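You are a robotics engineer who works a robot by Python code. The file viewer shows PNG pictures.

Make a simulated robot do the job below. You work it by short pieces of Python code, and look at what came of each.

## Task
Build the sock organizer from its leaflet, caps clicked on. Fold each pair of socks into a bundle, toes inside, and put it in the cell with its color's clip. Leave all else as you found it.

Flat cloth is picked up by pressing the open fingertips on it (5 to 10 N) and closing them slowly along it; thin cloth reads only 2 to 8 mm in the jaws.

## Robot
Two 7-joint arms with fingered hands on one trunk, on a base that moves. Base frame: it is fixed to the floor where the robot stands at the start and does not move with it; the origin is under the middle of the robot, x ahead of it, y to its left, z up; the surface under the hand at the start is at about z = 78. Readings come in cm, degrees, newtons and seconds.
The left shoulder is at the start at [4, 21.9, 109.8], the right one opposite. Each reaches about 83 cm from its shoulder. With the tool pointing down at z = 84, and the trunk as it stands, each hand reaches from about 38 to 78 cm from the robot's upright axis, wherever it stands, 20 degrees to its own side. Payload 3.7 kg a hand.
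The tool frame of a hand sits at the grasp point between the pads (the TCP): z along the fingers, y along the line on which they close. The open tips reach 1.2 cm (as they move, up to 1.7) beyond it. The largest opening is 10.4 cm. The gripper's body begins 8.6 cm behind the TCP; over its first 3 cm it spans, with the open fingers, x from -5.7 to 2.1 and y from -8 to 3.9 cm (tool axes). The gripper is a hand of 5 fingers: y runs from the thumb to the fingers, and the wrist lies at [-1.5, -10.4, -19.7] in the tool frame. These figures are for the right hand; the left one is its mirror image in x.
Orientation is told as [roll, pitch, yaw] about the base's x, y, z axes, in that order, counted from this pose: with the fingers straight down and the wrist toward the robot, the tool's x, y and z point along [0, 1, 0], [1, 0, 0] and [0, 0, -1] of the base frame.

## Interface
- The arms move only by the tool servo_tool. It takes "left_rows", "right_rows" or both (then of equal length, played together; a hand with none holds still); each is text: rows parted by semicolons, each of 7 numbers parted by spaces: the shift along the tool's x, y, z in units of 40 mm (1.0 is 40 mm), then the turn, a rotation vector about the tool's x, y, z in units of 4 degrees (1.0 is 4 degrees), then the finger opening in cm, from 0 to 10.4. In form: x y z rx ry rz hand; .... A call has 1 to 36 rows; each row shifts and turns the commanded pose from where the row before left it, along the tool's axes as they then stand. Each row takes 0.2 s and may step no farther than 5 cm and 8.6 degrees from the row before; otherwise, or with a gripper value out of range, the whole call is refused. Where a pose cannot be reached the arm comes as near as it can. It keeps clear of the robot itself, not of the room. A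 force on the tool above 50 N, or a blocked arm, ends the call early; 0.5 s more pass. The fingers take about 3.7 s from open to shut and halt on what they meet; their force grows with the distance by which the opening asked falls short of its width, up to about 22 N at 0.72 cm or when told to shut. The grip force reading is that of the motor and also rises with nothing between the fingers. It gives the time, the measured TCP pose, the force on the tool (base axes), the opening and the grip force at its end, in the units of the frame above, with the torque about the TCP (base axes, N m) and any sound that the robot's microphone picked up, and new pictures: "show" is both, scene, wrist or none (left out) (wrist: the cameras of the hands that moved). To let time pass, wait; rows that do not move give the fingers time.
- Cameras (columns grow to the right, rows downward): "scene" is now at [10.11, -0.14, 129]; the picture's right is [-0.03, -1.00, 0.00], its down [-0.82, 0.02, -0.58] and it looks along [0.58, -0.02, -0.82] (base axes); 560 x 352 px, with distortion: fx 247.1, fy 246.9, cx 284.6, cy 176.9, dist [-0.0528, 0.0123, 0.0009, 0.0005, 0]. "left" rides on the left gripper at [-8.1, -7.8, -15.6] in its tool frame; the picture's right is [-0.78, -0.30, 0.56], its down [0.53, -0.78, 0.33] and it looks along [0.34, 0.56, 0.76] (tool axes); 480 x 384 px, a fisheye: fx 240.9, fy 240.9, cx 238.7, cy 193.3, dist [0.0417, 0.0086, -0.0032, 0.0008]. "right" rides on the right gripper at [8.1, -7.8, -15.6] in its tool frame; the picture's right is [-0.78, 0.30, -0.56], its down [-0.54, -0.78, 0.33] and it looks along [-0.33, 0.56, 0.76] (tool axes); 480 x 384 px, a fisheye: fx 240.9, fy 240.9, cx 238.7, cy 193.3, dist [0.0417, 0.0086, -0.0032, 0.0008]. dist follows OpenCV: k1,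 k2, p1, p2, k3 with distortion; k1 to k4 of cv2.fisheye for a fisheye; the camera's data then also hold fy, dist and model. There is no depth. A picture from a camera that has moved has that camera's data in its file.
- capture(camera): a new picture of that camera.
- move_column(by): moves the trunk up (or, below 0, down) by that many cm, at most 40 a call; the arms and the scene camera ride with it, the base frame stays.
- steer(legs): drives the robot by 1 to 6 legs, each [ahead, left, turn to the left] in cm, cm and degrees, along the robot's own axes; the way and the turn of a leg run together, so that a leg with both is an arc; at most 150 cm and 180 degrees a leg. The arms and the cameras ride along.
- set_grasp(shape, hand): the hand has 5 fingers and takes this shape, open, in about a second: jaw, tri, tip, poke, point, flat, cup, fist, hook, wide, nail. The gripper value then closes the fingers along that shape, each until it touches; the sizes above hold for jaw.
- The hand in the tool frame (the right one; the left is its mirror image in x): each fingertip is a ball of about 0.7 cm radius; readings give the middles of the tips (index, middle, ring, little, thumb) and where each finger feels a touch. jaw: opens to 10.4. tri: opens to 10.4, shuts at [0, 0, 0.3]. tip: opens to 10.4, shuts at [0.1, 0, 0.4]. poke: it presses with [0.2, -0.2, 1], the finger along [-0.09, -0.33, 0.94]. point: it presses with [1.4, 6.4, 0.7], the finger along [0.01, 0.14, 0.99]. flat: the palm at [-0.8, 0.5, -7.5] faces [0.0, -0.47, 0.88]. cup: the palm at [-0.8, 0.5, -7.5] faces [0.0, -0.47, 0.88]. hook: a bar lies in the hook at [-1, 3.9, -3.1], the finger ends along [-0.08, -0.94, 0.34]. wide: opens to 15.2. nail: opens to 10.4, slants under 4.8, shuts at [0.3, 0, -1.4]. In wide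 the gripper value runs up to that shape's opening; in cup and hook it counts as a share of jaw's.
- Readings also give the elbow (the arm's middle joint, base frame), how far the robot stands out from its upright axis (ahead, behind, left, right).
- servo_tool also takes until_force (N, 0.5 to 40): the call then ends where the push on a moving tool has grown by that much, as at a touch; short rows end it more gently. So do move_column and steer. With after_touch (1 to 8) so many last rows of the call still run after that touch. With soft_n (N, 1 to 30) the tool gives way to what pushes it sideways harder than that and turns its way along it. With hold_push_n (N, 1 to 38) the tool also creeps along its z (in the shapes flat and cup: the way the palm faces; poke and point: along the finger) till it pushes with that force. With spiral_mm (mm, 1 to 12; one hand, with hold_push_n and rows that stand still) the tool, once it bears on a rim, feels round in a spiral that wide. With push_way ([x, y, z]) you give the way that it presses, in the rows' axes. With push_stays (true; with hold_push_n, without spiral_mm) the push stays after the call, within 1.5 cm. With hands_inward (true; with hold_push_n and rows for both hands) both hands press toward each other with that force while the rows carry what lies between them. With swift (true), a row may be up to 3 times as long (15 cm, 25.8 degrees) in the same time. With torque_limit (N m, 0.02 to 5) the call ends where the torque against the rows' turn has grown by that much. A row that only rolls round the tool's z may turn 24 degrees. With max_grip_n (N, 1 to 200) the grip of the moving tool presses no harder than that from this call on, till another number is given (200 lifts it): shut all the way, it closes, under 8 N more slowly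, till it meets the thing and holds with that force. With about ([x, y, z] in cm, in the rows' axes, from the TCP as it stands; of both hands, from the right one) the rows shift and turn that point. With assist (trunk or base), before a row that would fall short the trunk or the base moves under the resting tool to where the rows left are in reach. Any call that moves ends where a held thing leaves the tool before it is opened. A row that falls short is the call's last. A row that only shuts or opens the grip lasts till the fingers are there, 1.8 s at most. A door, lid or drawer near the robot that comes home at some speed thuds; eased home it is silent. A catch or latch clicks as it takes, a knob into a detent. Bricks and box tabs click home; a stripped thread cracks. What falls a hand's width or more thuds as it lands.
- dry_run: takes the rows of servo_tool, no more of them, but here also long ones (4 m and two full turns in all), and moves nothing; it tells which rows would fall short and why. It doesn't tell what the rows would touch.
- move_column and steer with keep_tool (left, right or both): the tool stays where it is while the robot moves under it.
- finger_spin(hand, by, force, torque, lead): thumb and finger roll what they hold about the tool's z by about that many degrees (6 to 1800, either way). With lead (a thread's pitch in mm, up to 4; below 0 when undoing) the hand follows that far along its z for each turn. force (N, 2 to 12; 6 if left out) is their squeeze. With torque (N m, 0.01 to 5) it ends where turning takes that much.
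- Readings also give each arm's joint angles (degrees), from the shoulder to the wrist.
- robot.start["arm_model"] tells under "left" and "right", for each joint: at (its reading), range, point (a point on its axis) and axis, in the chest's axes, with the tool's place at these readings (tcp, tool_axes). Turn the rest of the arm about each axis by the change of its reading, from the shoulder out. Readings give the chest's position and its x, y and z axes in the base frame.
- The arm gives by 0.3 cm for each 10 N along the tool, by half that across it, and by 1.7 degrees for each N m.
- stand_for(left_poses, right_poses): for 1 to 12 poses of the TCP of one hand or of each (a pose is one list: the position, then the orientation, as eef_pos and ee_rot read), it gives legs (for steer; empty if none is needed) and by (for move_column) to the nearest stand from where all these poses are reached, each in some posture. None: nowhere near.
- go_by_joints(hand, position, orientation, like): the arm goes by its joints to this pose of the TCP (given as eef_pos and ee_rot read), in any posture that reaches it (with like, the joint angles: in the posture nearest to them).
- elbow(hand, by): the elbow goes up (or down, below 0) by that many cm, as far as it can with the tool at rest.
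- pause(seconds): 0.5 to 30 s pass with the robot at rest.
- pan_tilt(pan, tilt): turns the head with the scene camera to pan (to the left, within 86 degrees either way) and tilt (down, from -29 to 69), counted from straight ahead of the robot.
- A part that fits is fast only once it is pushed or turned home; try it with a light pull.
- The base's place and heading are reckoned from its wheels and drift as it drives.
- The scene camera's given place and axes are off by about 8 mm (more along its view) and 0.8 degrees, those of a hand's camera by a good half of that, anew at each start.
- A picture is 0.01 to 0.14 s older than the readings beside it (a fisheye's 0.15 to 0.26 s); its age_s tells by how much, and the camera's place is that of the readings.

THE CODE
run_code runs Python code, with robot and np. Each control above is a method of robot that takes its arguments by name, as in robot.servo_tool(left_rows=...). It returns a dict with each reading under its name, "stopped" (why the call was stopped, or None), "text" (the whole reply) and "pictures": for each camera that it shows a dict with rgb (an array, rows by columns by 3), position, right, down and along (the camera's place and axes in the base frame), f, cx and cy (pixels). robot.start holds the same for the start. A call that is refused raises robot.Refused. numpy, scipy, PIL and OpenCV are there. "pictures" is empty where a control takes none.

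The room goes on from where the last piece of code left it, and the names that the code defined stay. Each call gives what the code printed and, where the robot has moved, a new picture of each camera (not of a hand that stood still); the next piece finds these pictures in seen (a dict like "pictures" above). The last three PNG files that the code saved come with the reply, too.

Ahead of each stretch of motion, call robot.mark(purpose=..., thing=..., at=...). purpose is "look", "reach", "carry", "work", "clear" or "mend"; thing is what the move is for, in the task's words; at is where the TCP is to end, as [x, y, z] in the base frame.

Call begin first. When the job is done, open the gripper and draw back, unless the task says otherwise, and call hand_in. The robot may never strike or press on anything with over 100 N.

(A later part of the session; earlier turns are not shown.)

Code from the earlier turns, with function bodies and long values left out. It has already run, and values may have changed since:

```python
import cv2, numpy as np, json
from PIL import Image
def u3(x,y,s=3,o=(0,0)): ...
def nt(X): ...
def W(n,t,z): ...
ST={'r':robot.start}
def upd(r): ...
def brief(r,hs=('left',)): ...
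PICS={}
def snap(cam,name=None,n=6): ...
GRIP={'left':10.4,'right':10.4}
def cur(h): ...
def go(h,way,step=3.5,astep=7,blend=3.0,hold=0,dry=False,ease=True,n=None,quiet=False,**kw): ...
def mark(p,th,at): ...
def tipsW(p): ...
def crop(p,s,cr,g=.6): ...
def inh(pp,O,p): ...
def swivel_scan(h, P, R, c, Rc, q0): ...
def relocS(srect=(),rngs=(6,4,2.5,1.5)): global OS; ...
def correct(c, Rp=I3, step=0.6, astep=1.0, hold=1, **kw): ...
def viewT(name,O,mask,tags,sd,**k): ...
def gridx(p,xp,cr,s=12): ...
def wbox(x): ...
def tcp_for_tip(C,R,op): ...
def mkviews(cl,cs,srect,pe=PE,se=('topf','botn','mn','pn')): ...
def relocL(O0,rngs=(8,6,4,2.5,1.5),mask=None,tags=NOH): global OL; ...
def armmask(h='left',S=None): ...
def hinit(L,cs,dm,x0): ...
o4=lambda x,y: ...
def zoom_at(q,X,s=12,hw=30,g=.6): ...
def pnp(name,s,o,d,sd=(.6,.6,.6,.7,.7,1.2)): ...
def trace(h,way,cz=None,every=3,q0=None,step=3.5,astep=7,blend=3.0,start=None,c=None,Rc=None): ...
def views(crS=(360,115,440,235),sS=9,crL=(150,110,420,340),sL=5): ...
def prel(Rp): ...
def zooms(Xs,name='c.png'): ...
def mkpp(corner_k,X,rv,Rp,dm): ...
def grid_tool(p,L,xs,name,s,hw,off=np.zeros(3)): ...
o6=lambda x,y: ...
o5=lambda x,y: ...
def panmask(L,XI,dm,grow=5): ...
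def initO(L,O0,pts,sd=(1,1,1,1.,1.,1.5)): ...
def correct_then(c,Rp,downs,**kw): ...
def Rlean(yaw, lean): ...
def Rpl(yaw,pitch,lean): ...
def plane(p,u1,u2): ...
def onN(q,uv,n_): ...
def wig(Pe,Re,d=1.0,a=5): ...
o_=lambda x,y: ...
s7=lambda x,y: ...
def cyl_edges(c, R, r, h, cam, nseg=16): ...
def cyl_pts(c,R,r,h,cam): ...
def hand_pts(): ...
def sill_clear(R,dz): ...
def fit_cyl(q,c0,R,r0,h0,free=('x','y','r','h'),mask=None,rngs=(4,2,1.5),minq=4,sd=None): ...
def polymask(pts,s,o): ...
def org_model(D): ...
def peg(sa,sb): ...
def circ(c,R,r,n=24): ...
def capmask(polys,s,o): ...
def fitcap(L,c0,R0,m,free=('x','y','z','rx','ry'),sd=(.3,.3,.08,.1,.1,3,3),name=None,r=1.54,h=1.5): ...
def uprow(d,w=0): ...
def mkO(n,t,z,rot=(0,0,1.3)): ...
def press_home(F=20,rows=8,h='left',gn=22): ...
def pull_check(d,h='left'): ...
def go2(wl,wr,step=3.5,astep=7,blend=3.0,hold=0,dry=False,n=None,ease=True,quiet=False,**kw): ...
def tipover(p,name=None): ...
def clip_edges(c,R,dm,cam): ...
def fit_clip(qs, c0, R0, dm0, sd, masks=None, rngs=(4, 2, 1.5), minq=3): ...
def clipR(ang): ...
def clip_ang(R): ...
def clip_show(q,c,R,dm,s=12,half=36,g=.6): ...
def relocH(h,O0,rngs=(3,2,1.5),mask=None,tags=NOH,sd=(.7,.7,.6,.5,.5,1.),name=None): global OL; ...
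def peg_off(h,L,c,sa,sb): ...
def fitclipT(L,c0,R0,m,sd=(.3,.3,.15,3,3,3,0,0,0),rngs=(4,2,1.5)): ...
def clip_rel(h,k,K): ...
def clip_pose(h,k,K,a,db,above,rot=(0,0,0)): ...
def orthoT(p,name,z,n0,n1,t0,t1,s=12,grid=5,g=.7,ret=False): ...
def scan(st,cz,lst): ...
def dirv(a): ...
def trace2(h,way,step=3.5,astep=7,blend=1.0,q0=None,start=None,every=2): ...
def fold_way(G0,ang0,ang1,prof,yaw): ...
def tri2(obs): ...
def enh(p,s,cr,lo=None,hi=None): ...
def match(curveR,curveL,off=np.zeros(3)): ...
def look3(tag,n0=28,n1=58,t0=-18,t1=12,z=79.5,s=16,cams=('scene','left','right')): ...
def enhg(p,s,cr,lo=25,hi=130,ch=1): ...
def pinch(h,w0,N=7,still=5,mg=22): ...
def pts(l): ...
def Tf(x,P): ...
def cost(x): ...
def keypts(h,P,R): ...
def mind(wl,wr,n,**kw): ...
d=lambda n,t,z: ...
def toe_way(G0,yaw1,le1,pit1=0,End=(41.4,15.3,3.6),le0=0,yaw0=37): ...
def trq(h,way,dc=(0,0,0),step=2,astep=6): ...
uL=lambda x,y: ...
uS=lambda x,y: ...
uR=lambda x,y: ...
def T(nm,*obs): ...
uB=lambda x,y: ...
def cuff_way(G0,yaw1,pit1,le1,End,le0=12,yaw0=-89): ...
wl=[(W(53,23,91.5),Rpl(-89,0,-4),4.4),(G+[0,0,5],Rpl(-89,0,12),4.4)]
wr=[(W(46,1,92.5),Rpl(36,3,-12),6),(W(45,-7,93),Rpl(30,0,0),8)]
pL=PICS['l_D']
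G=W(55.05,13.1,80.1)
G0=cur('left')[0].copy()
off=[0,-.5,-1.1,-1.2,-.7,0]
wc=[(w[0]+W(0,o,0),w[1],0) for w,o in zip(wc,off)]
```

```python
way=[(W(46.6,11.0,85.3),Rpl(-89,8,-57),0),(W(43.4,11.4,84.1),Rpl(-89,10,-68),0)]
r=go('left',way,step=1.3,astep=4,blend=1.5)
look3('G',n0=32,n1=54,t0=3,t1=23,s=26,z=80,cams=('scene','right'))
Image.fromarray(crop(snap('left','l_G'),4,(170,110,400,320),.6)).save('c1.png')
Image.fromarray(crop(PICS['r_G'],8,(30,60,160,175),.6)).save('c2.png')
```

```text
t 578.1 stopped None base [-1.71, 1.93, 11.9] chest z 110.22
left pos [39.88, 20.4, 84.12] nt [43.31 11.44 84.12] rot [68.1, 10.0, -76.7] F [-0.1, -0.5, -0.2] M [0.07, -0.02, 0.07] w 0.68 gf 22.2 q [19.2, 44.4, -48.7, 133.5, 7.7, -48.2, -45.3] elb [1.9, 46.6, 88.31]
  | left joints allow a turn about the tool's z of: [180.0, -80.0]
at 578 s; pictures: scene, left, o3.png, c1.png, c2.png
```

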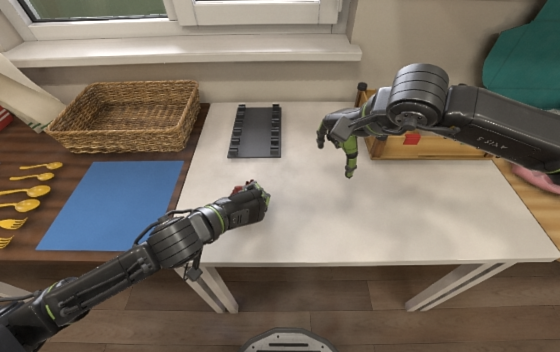

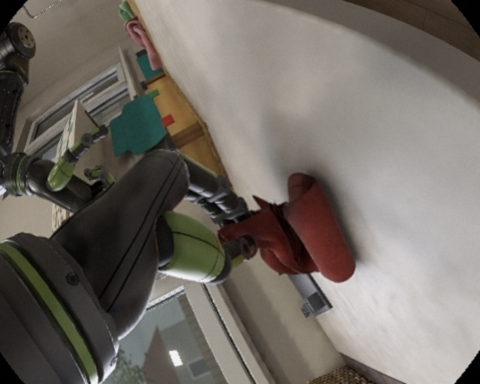

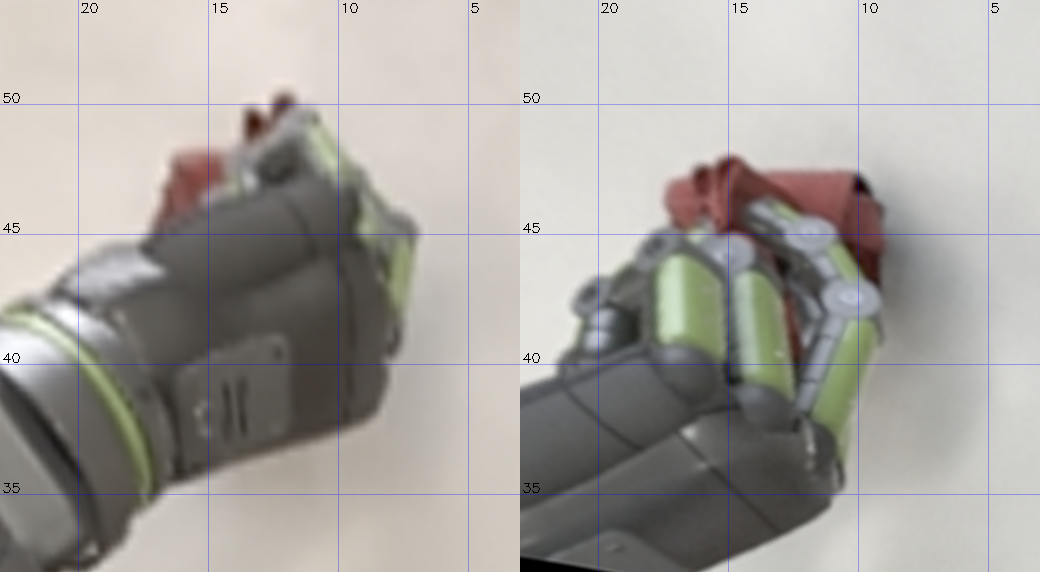

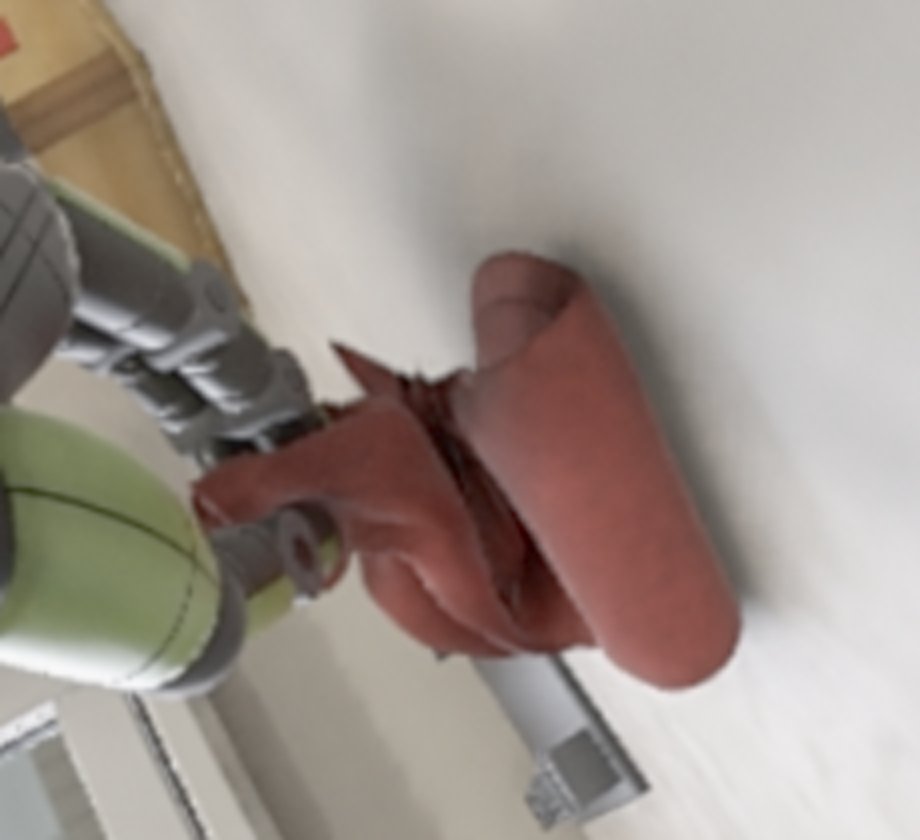

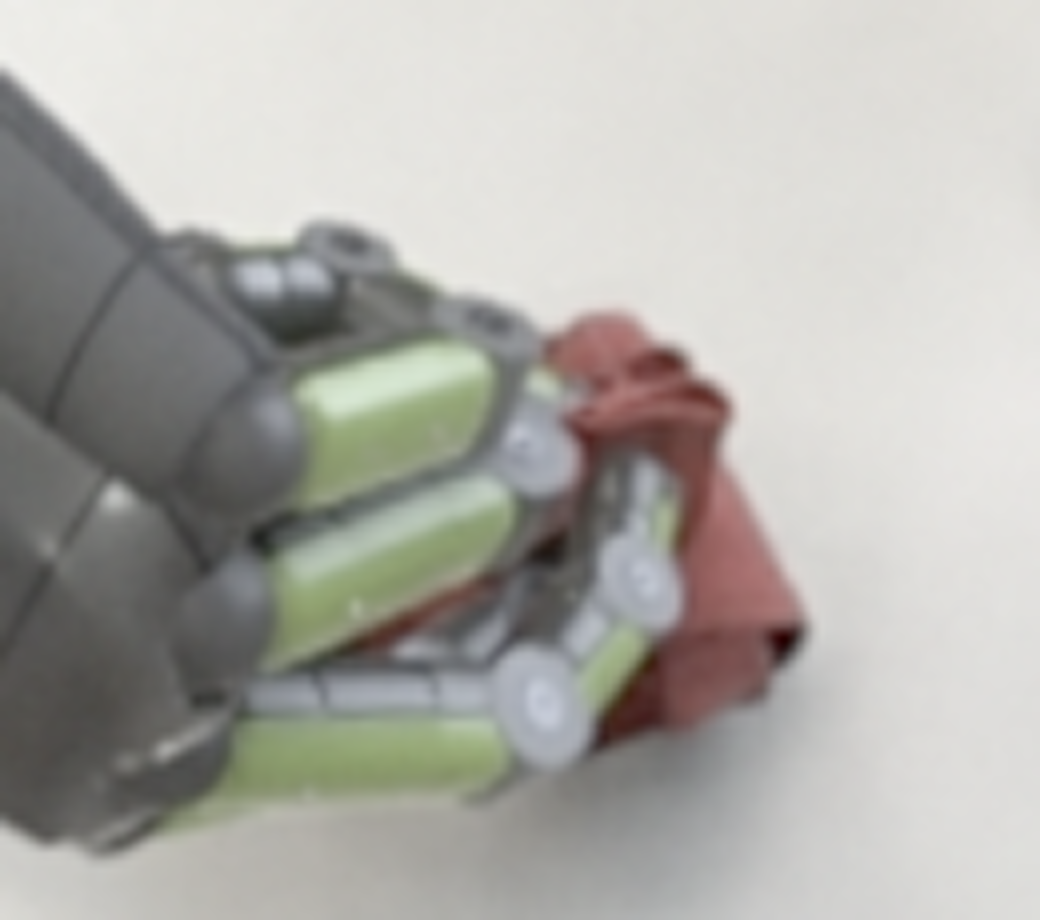

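```python
R=Rpl(-89,10,-69); P=W(41.6,11.2,83.7)
Pe=W(38.5,13.5,89)
way2=[(P-R[:,2]*.5,R,1.6),(P-R[:,2]*1.6,R,3.0),(W(38.9,11.9,85.2),Rpl(-93,8,-65),4.2),(Pe,Rpl(-97,6,-52),4.5)]
go('left',[(P,R,0)]+way2,step=.7,astep=4,blend=.8,dry=True)
trace2('left',[(P,R,0)]+way2,step=1.5,every=2)
r=go('left',[(P,R,0)],step=.8,astep=4)
Image.fromarray(crop(snap('left','l_H'),4,(170,110,400,320),.6)).save('c1.png')
Image.fromarray(crop(snap('right','r_H'),8,(30,60,160,175),.6)).save('c2.png')
```

```text
16 every row is in reach
left fingertips at the last pose, as now bent (base frame): [[34.7, 20.3, 87.9], [35.6, 20.4, 89.2], [31.3, 20.8, 94.9], [31.7, 20.9, 96.2], [34.8, 21.9, 88.8]]
0 [43. 11. 84.] [ 18  45 -49 134   7 -48 -45] err 0.00 mg 10 elb [11. 45. 88.] wr [25. 20. 94.] cam [25. 19. 84.]
2 [41. 11. 84.] [ 14  45 -49 137   3 -49 -44] err 0.01 mg 7 elb [10. 45. 88.] wr [23. 20. 94.] cam [23. 19. 84.]
4 [39. 12. 86.] [ 18  52 -47 141  15 -48 -43] err 0.25 mg 3 elb [10. 48. 91.] wr [22. 22. 97.] cam [22. 21. 86.]
6 [39. 13. 88.] [ 28  56 -46 141  37 -51 -45] err 0.86 mg 3 elb [13. 50. 94.] wr [ 24.  23. 101.] cam [22. 22. 91.]
8 [38. 14. 89.] [ 33  58 -45 141  47 -53 -45] err 0.65 mg 3 elb [14. 50. 96.] wr [ 25.  24. 103.] cam [22. 23. 93.]
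t 579.5 stopped None base [-1.71, 1.93, 11.9] chest z 110.22
left pos [38.34, 19.82, 83.65] nt [41.68 11.2  83.65] rot [68.6, 10.0, -76.6] F [-0.4, -1.2, -0.3] M [0.12, -0.06, 0.16] w 0.68 gf 22.3 q [15.7, 44.3, -48.8, 135.6, 3.5, -48.5, -44.4] elb [0.6, 46.3, 87.8]
  | left joints allow a turn about the tool's z of: [180.0, -70.0]
at 580 s; pictures: scene, left, c1.png, c2.png
```

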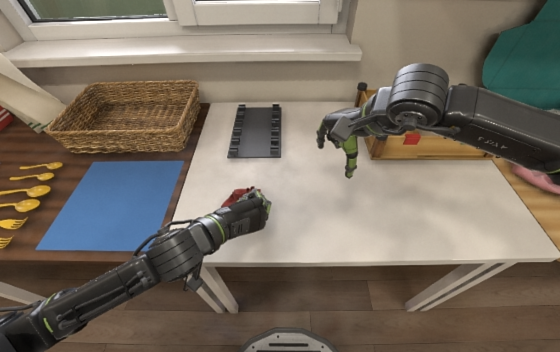

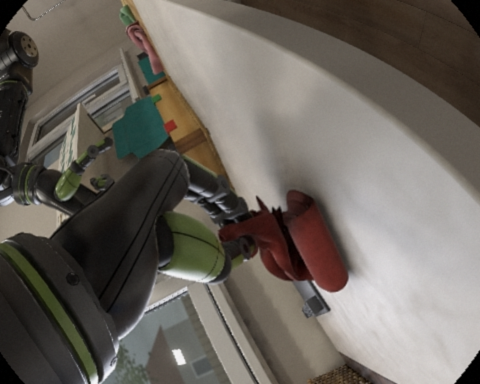

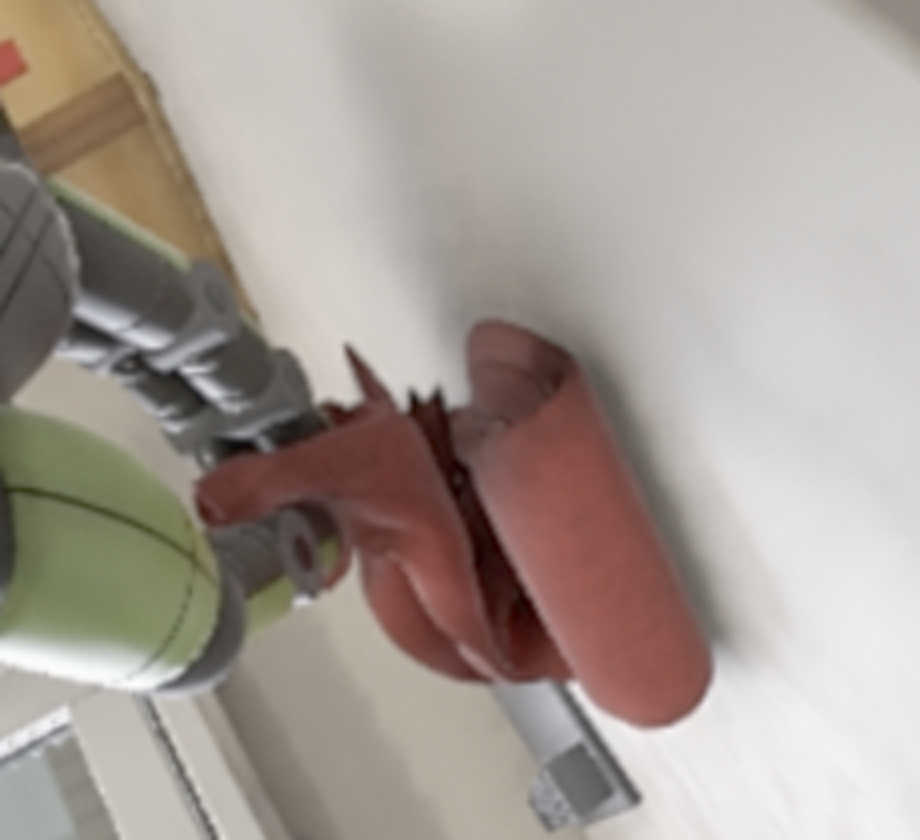

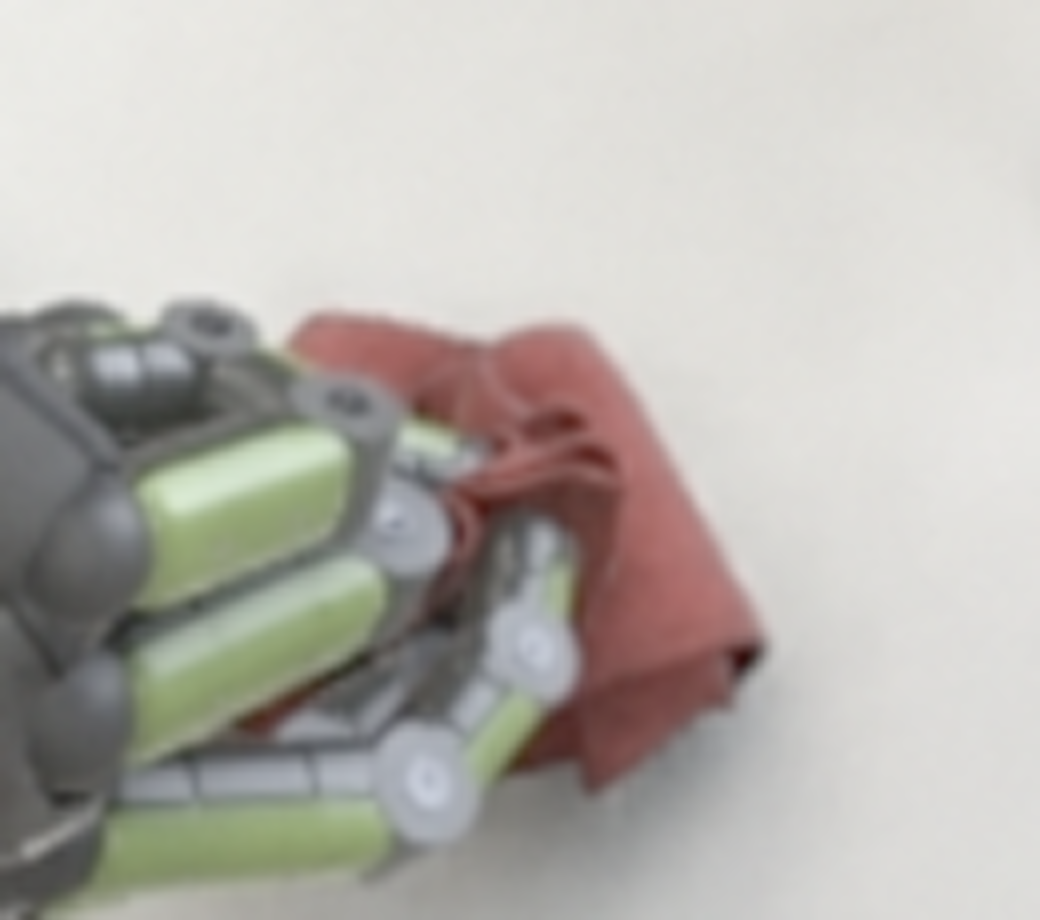

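```python
P,R=cur('left')[:2]
Pe=W(40,17,90.5)
way2=[(P-R[:,2]*.5,R,1.6),(P-R[:,2]*1.6,R,3.0),(W(39.0,11.6,85.0),Rpl(-92,7,-64),4.2),(W(38.8,13,88),Rpl(-96,4,-48),4.6),(Pe,Rpl(-97,2,-36),4.6)]
mark('clear','red socks: bundle',Pe)
go('left',way2,step=.8,astep=4,blend=.8,dry=True)
r=go('left',way2,step=.8,astep=4,blend=.8)
look3('I',n0=32,n1=54,t0=3,t1=23,s=22,z=80.5)
Image.fromarray(crop(PICS['l_I'],5,(220,70,420,260),.6)).save('c1.png')
Image.fromarray(crop(PICS['r_I'],8,(30,60,160,175),.6)).save('c2.png')
```

```text
17 every row is in reach
left fingertips at the last pose, as now bent (base frame): [[35.1, 23.9, 89.6], [36.3, 24.1, 90.7], [33.6, 25.0, 97.2], [34.3, 25.2, 98.4], [35.3, 25.6, 90.3]]
t 583.9 stopped None base [-1.71, 1.93, 11.9] chest z 110.22
left pos [35.43, 25.05, 90.54] nt [39.95 16.93 90.54] rot [36.1, 2.3, -84.8] F [-0.5, -0.6, 0.0] M [0.11, -0.06, 0.09] w 4.57 gf 0.1 q [42.6, 60.9, -40.5, 132.4, 75.8, -60.2, -49.8] elb [3.9, 53.2, 99.11]
  | left joints allow a turn about the tool's z of: [230.0, -40.0]
at 584 s; pictures: scene, left, o3.png, c1.png, c2.png
```

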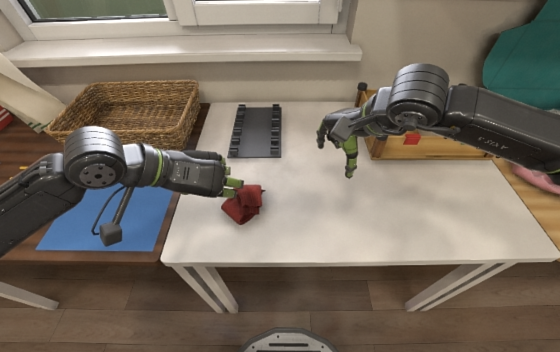

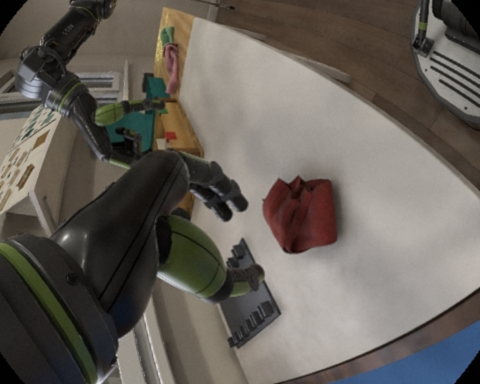

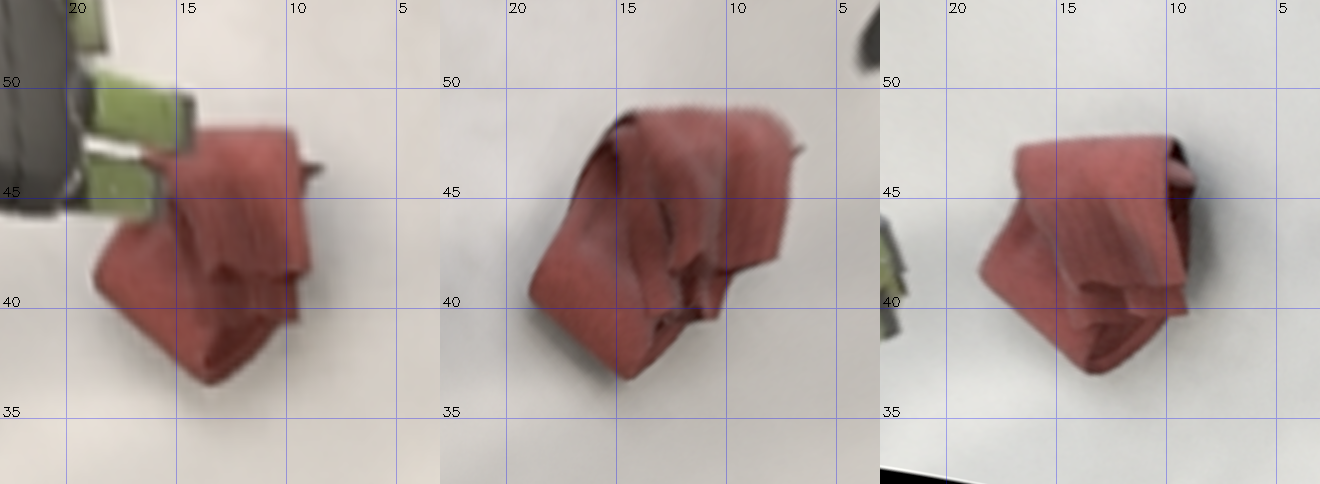

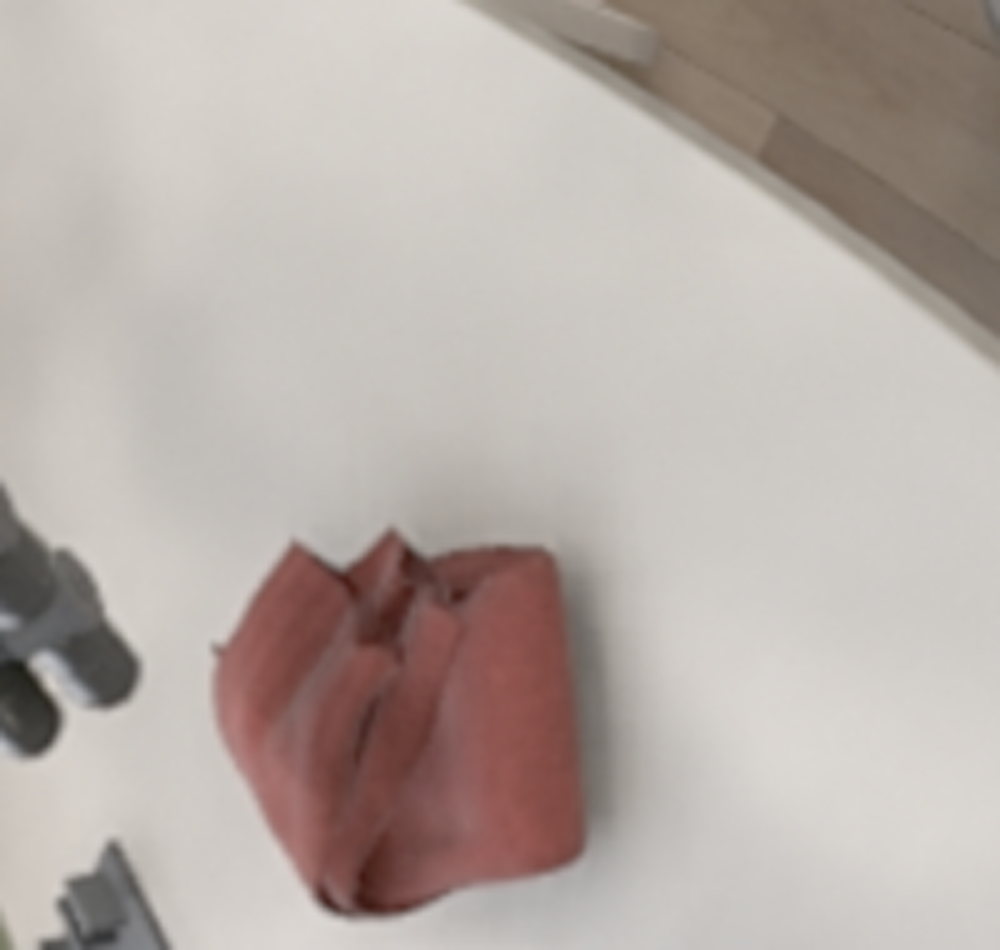

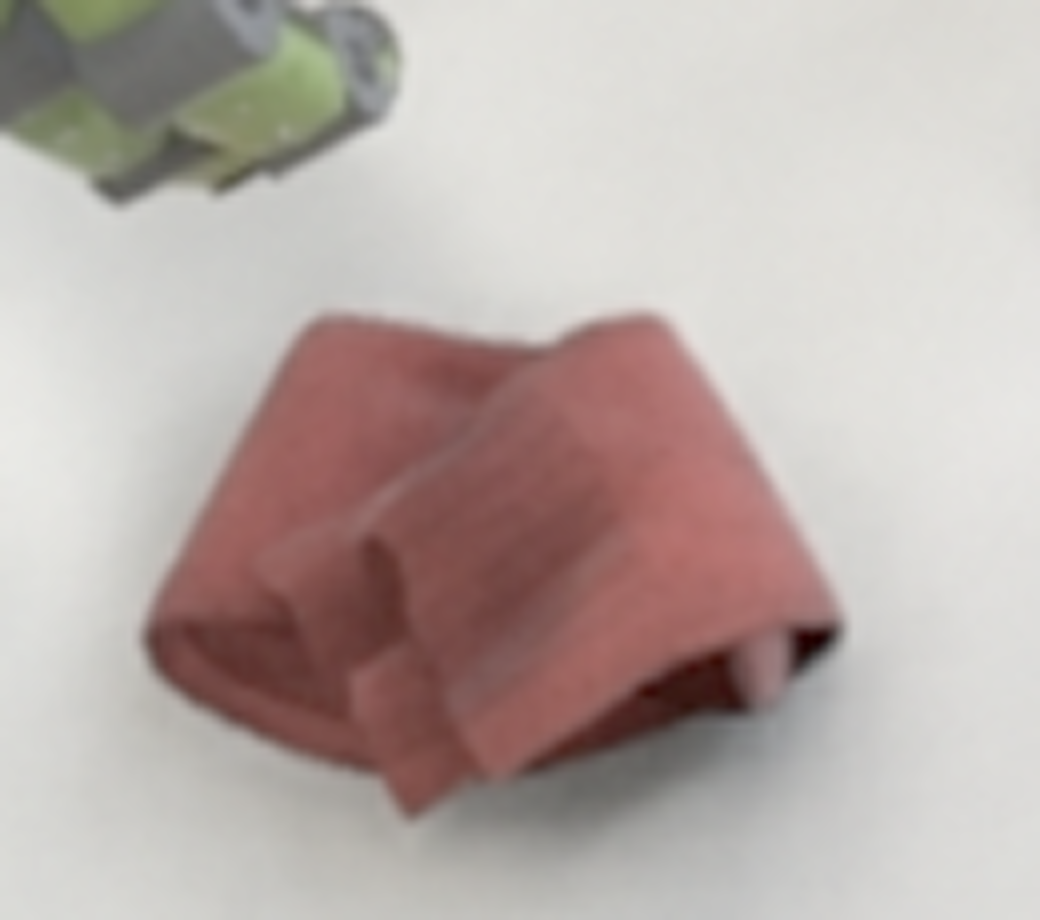

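```python
print(nt(tri2([(PICS['r_I'],u3(762,700,8,(30,60))),(PICS['l_I'],u3(213,648,5,(220,70)))])))
B=W(43.4,13.1,79.5); Rb=Rpl(-96,0,0)
q=trace2('left',[(B+[0,0,10],Rb,10),(B,Rb,10),(B+[0,0,8],Rb,2)],every=3)
for dt in (-30,-35,-40):
  for yw in (0,-20):
    c=W(68.1,-30.7,80.9)
    r_=ST['r']; 
    way=[(B+[0,0,10],Rb,10),(W(50,10,94),Rpl(-55,0,0),2),(c-W(0,dt,0)+[0,0,13],Rpl(yw,0,0),2),(c-W(0,dt,0),Rpl(yw,0,0),2)]
    print(dt,yw,trq('left',way,step=3))
```

```text
[45.29  8.2  81.99]
0 [40. 17. 90.] [ 44  59 -41 130  78 -62 -50] err 0.01 mg 14 elb [16. 51. 99.] wr [ 32.  28. 108.] cam [26. 26. 99.]
3 [42. 15. 90.] [ 55  47 -46 114  88 -77 -46] err 0.02 mg 30 elb [22. 46. 98.] wr [ 39.  25. 109.] cam [ 31.  24. 103.]
6 [43. 13. 88.] [ 58  38 -50  97  94 -85 -46] err 0.01 mg 30 elb [26. 42. 98.] wr [ 46.  23. 107.] cam [ 36.  22. 103.]
9 [43. 13. 81.] [ 52  38 -52  95  90 -80 -51] err 0.00 mg 35 elb [24. 42. 95.] wr [ 46.  23. 101.] cam [36. 22. 97.]
12 [43. 13. 88.] [ 58  38 -50  97  94 -85 -46] err 0.00 mg 30 elb [26. 42. 98.] wr [ 46.  23. 107.] cam [ 36.  22. 103.]
-30 0 (np.float64(0.05), 11, array([ 75, -12, -65,  24,  35, -57,  41]))
-30 -20 (np.float64(0.05), 14, array([ 74,  -8, -62,  26,  48, -52,  14]))
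-35 0 (np.float64(0.03), 14, array([ 71,  -1, -64,  40,  35, -62,  42]))
-35 -20 (np.float64(0.03), 14, array([ 71,   2, -61,  39,  48, -55,  14]))
-40 0 (np.float64(0.02), 14, array([ 69,   7, -62,  48,  36, -63,  40]))
-40 -20 (np.float64(0.03), 14, array([ 69,   9, -59,  45,  50, -57,  12]))
at 584 s; pictures: none, as the robot has not moved
```

```python
mark('reach','red bundle',B+[0,0,8])
r=upd(robot.set_grasp(shape='jaw',hand='left')); GRIP['left']=10.4
r=go('left',[(B+[0,0,8],Rb,10.0)],step=3,astep=7)
pL=snap('left','l_J')
a=orthoT(pL,None,79.3,33,53,3,23,s=34)
for X in tipsW(pL):
    x=nt(X); cv2.circle(a,(int((23-x[1])*34),int((53-x[0])*34)),24,(255,255,0),1)
Image.fromarray(a).save('o.png'); print([nt(x) for x in tipsW(pL)])
Image.fromarray(crop(pL,5,(230,130,420,320),.6)).save('c1.png')
```

```text
t 587.0 stopped None base [-1.71, 1.93, 11.9] chest z 110.23
left pos [39.68, 21.99, 87.48] nt [43.45 13.03 87.48] rot [0.2, -0.1, -83.8] F [-0.3, -0.3, 0.0] M [0.08, -0.03, 0.03] w 9.72 gf 0.0 q [58.2, 37.8, -49.7, 97.8, 93.6, -85.0, -45.5] elb [15.9, 46.69, 97.7]
  | left joints allow a turn about the tool's z of: [140.0, -190.0]
[array([42.41,  7.81, 87.01]), array([43.97,  7.18, 87.1 ]), array([45.64,  6.93, 87.5 ]), array([47.12,  6.99, 89.36]), array([44.08, 18.77, 87.28])]
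at 587 s; pictures: scene, left, o.png, c1.png
```

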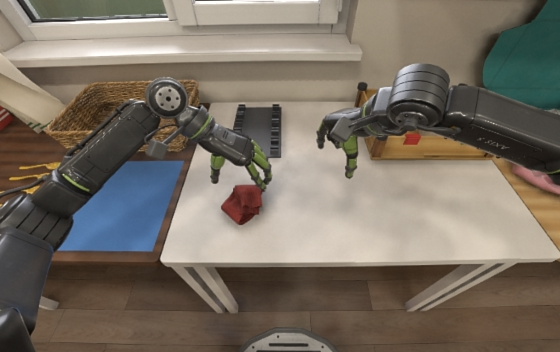

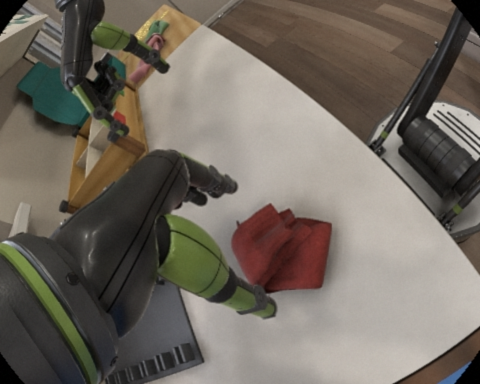

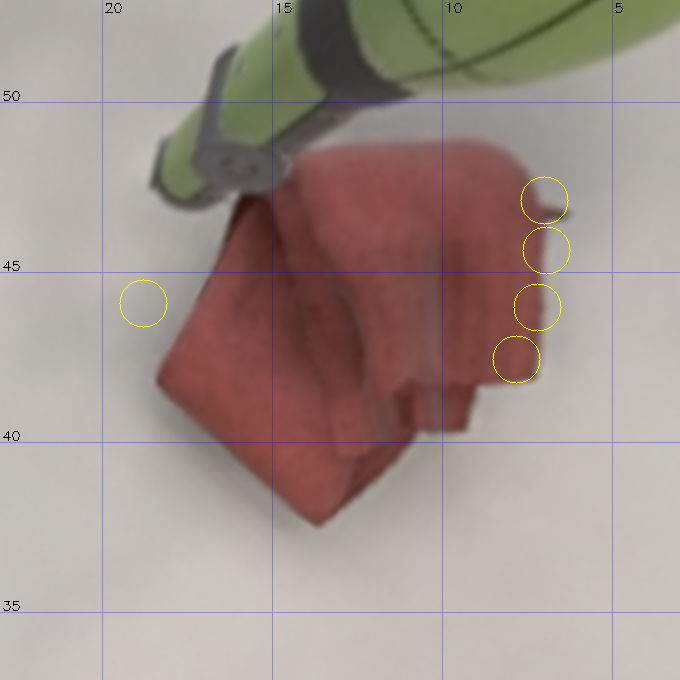

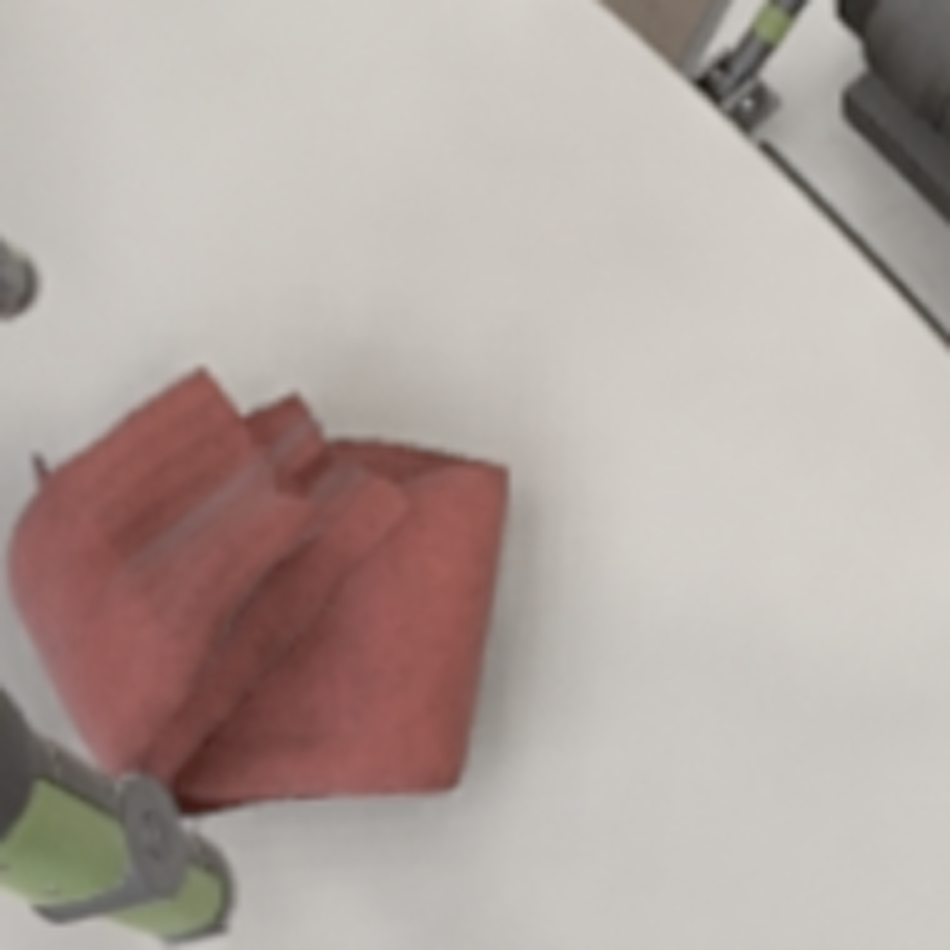

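```python
B=W(43.35,12.75,80.1)
mark('reach','red bundle',B)
r=go('left',[(B+[0,0,4.5],Rb,10.4),(B,Rb,10.4)],step=2.2,blend=1)
ws=[10.4]*3+list(np.arange(9.7,2.6,-.6))+[2.3,2.3]
r=upd(robot.servo_tool(left_rows=';'.join('0 0 0 0 0 0 %.2f'%w for w in ws),hold_push_n=3,max_grip_n=8)); GRIP['left']=2.3; brief(r,('left',))
Image.fromarray(crop(snap('left','l_K'),4,(170,110,400,320),.6)).save('c1.png')
Image.fromarray(crop(snap('right','r_K'),8,(30,60,160,175),.6)).save('c2.png')
Image.fromarray(crop(snap('scene','s_K'),10,(200,160,285,240),.6)).save('c3.png')
```

```text
t 589.0 stopped None base [-1.71, 1.93, 11.9] chest z 110.23
left pos [39.63, 21.65, 80.12] nt [43.33 12.71 80.12] rot [-0.3, -0.2, -83.7] F [0.2, -0.5, -0.2] M [0.09, 0.04, -0.01] w 10.01 gf 0.0 q [50.8, 37.0, -52.1, 94.6, 89.0, -79.0, -51.5] elb [14.4, 45.91, 94.62]
  | left joints allow a turn about the tool's z of: [140.0, -120.0]
t 593.7 stopped None base [-1.71, 1.93, 11.9] chest z 110.23
left pos [39.66, 21.74, 79.47] nt [43.38 12.79 79.47] rot [-0.3, -0.2, -83.7] F [-0.1, -0.6, 0.6] M [0.11, -0.02, 0.02] w 5.62 gf 8.3 q [50.2, 36.9, -52.3, 94.0, 88.7, -78.5, -52.3] elb [14.28, 45.89, 94.41]
  | left_mean force: [-0.18, -0.06, 2.08]
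  | right_mean force: [0.22, 0.37, 0.06]
  | left joints allow a turn about the tool's z of: [140.0, -120.0]
at 595 s; pictures: scene, left, c1.png, c2.png, c3.png
```

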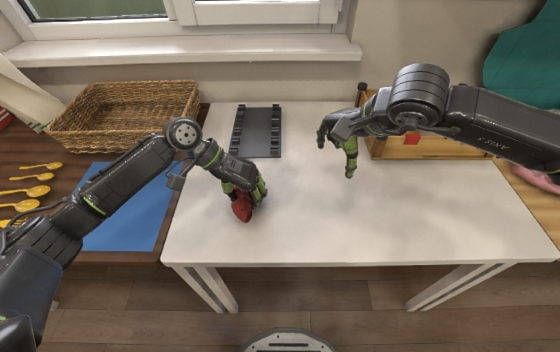

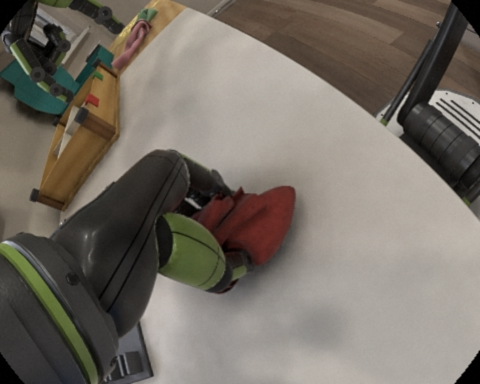

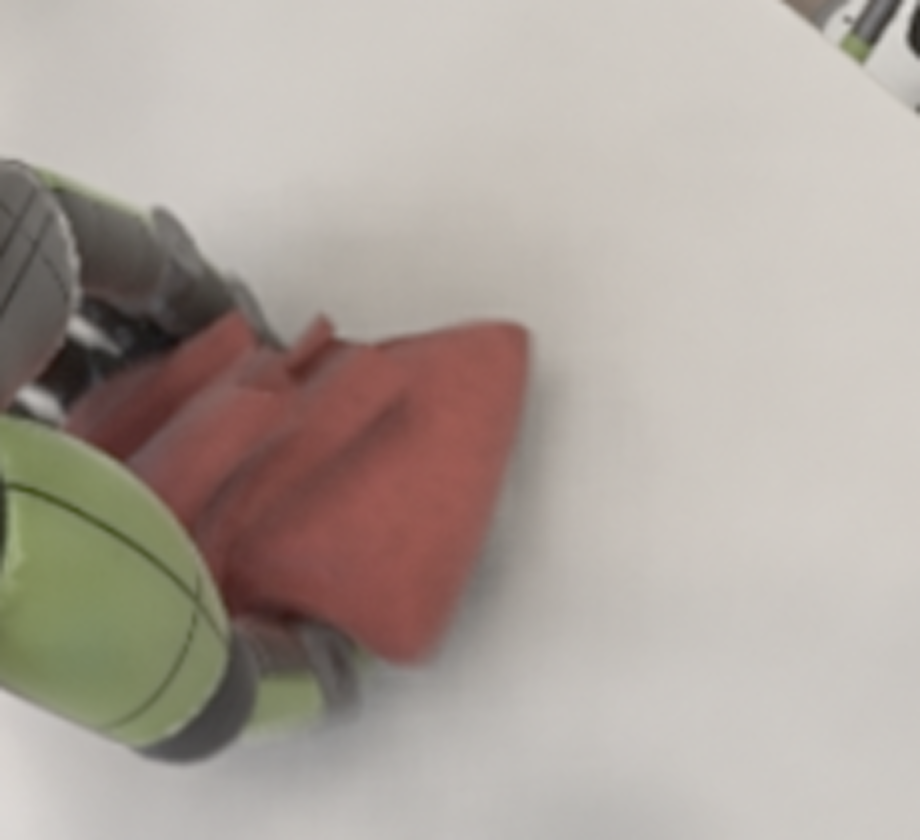

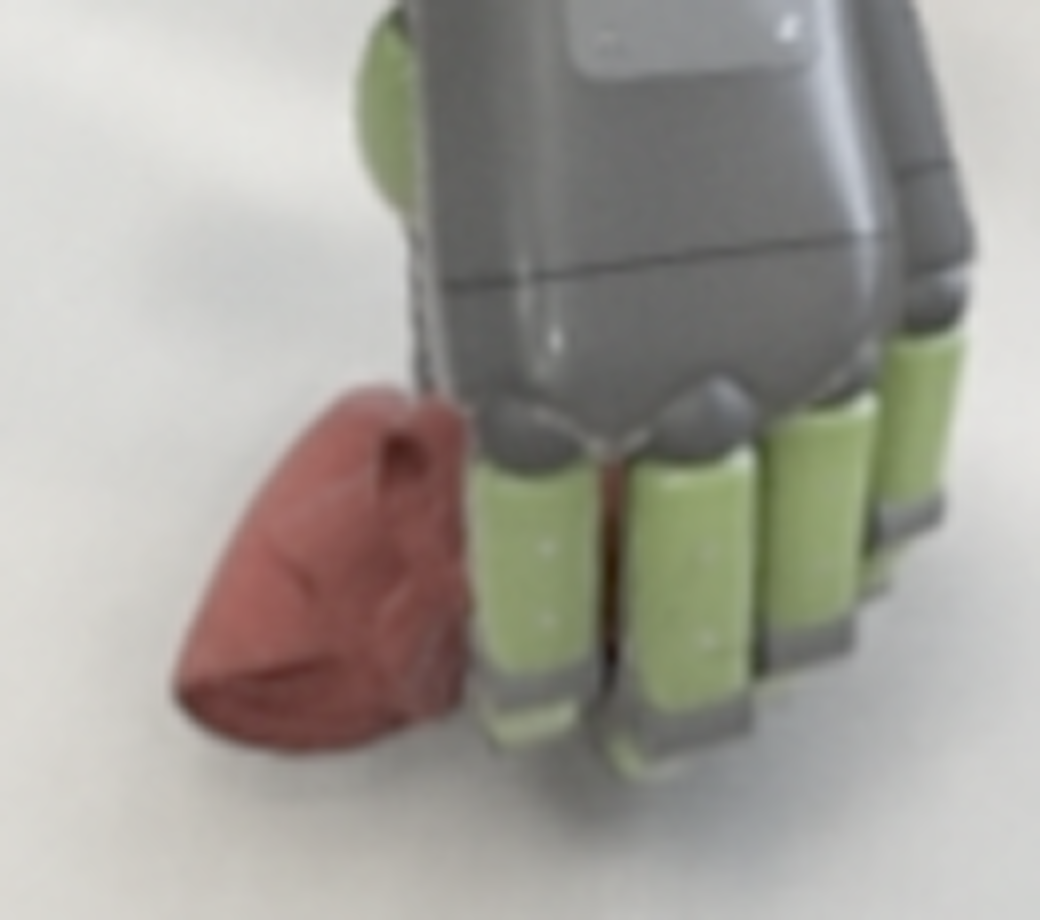

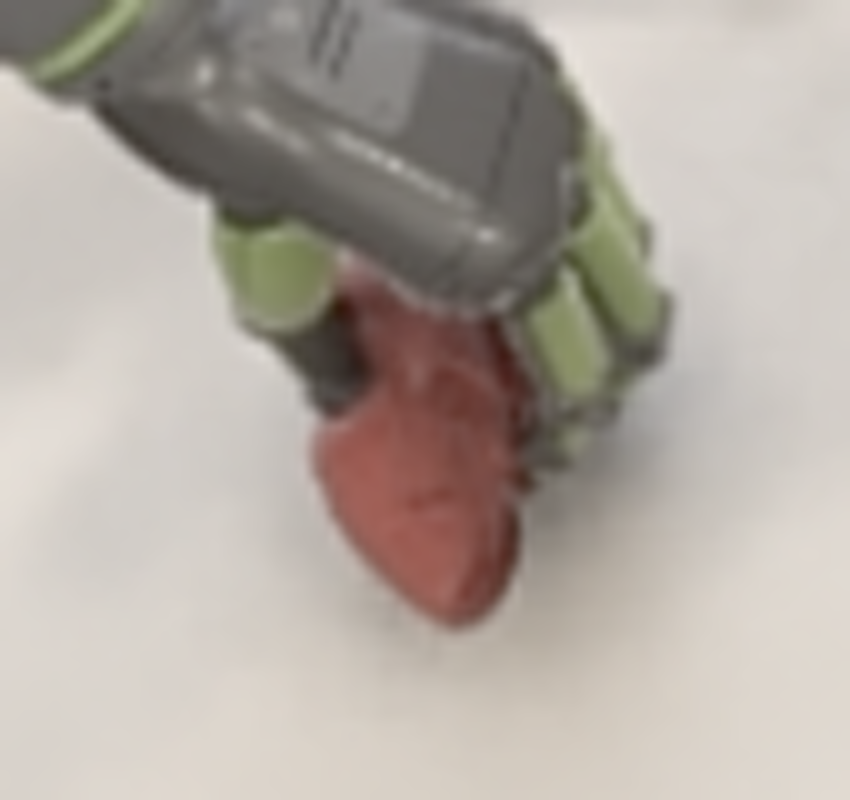

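```python
c=robot.capture(camera='left'); print([k for k in c.keys()]); print(c['text'][:1500])
```

```text
['stopped', 'text', 'taken', 'pictures']
taken
at 595 s; pictures: none, as the robot has not moved
```

```python
r=upd(robot.pause(seconds=0.5)); brief(r,('left',)); print(r['left_fingertips'])
Image.fromarray(crop(snap('left','l_K'),4,(170,110,400,320),.6)).save('c1.png')
```

```text
t 595.7 stopped None base [-1.71, 1.93, 11.9] chest z 110.23
left pos [39.66, 21.73, 79.5] nt [43.38 12.78 79.5 ] rot [-0.2, -0.2, -83.7] F [-0.1, -0.8, 0.7] M [0.1, -0.01, 0.02] w 2.23 gf 3.9 q [50.2, 36.9, -52.3, 94.0, 88.7, -78.5, -52.3] elb [14.28, 45.89, 94.41]
  | left_mean force: [-0.18, -0.79, 0.78]
  | right_mean force: [0.24, 0.33, 0.08]
[[-0.54, 1.68, 0.3], [1.15, 1.89, 0.28], [2.69, 1.58, 0.1], [4.22, 1.73, -1.2], [-0.1, -1.12, 0.06]]
at 596 s; pictures: scene, left, c1.png
```

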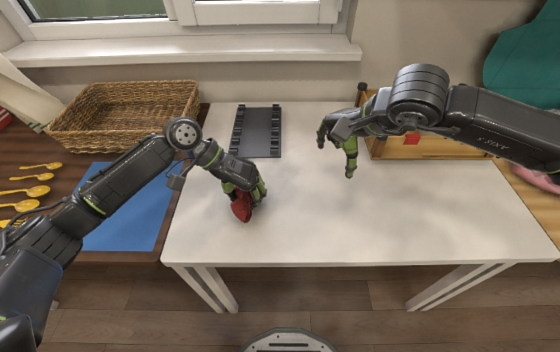

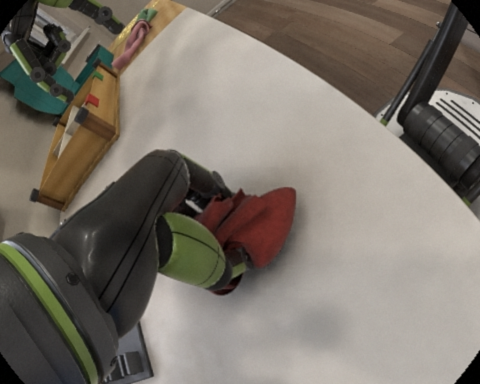

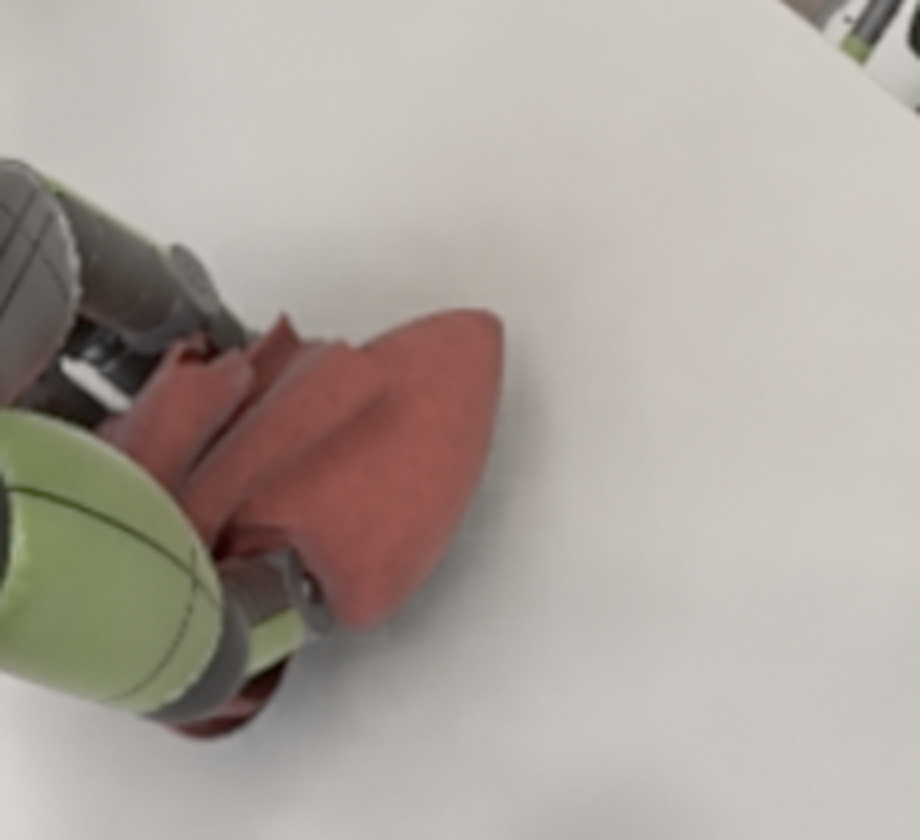

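```python
CR=W(68.1,-30.7,81.0)
mark('carry','red bundle',CR)
P,R=cur('left')[:2]
r=go('left',[(P+[0,0,5],R,2.3),(W(47,12,91),Rpl(-70,0,0),2.3),(W(52,11,94),Rpl(-40,0,0),2.3)],step=2.2,astep=6,blend=3)
Image.fromarray(crop(snap('left','l_L'),4,(150,130,380,340),.6)).save('c1.png')
Image.fromarray(crop(snap('right','r_L'),5,(60,0,280,160),.6)).save('c2.png')
Image.fromarray(crop(snap('scene','s_L'),8,(180,70,300,190),.6)).save('c3.png')
```

```text
t 599.1 stopped None base [-1.71, 1.93, 11.9] chest z 110.23
left pos [48.42, 21.78, 93.95] nt [51.95 10.97 93.95] rot [0.1, -0.3, -27.4] F [-0.3, -0.5, -0.5] M [0.1, -0.06, 0.06] w 1.91 gf 0.9 q [66.5, 32.2, -50.3, 100.0, 62.4, -82.4, 14.9] elb [19.5, 44.81, 100.39]
  | left joints allow a turn about the tool's z of: [110.0, -180.0]
at 599 s; pictures: scene, left, c1.png, c2.png, c3.png
```

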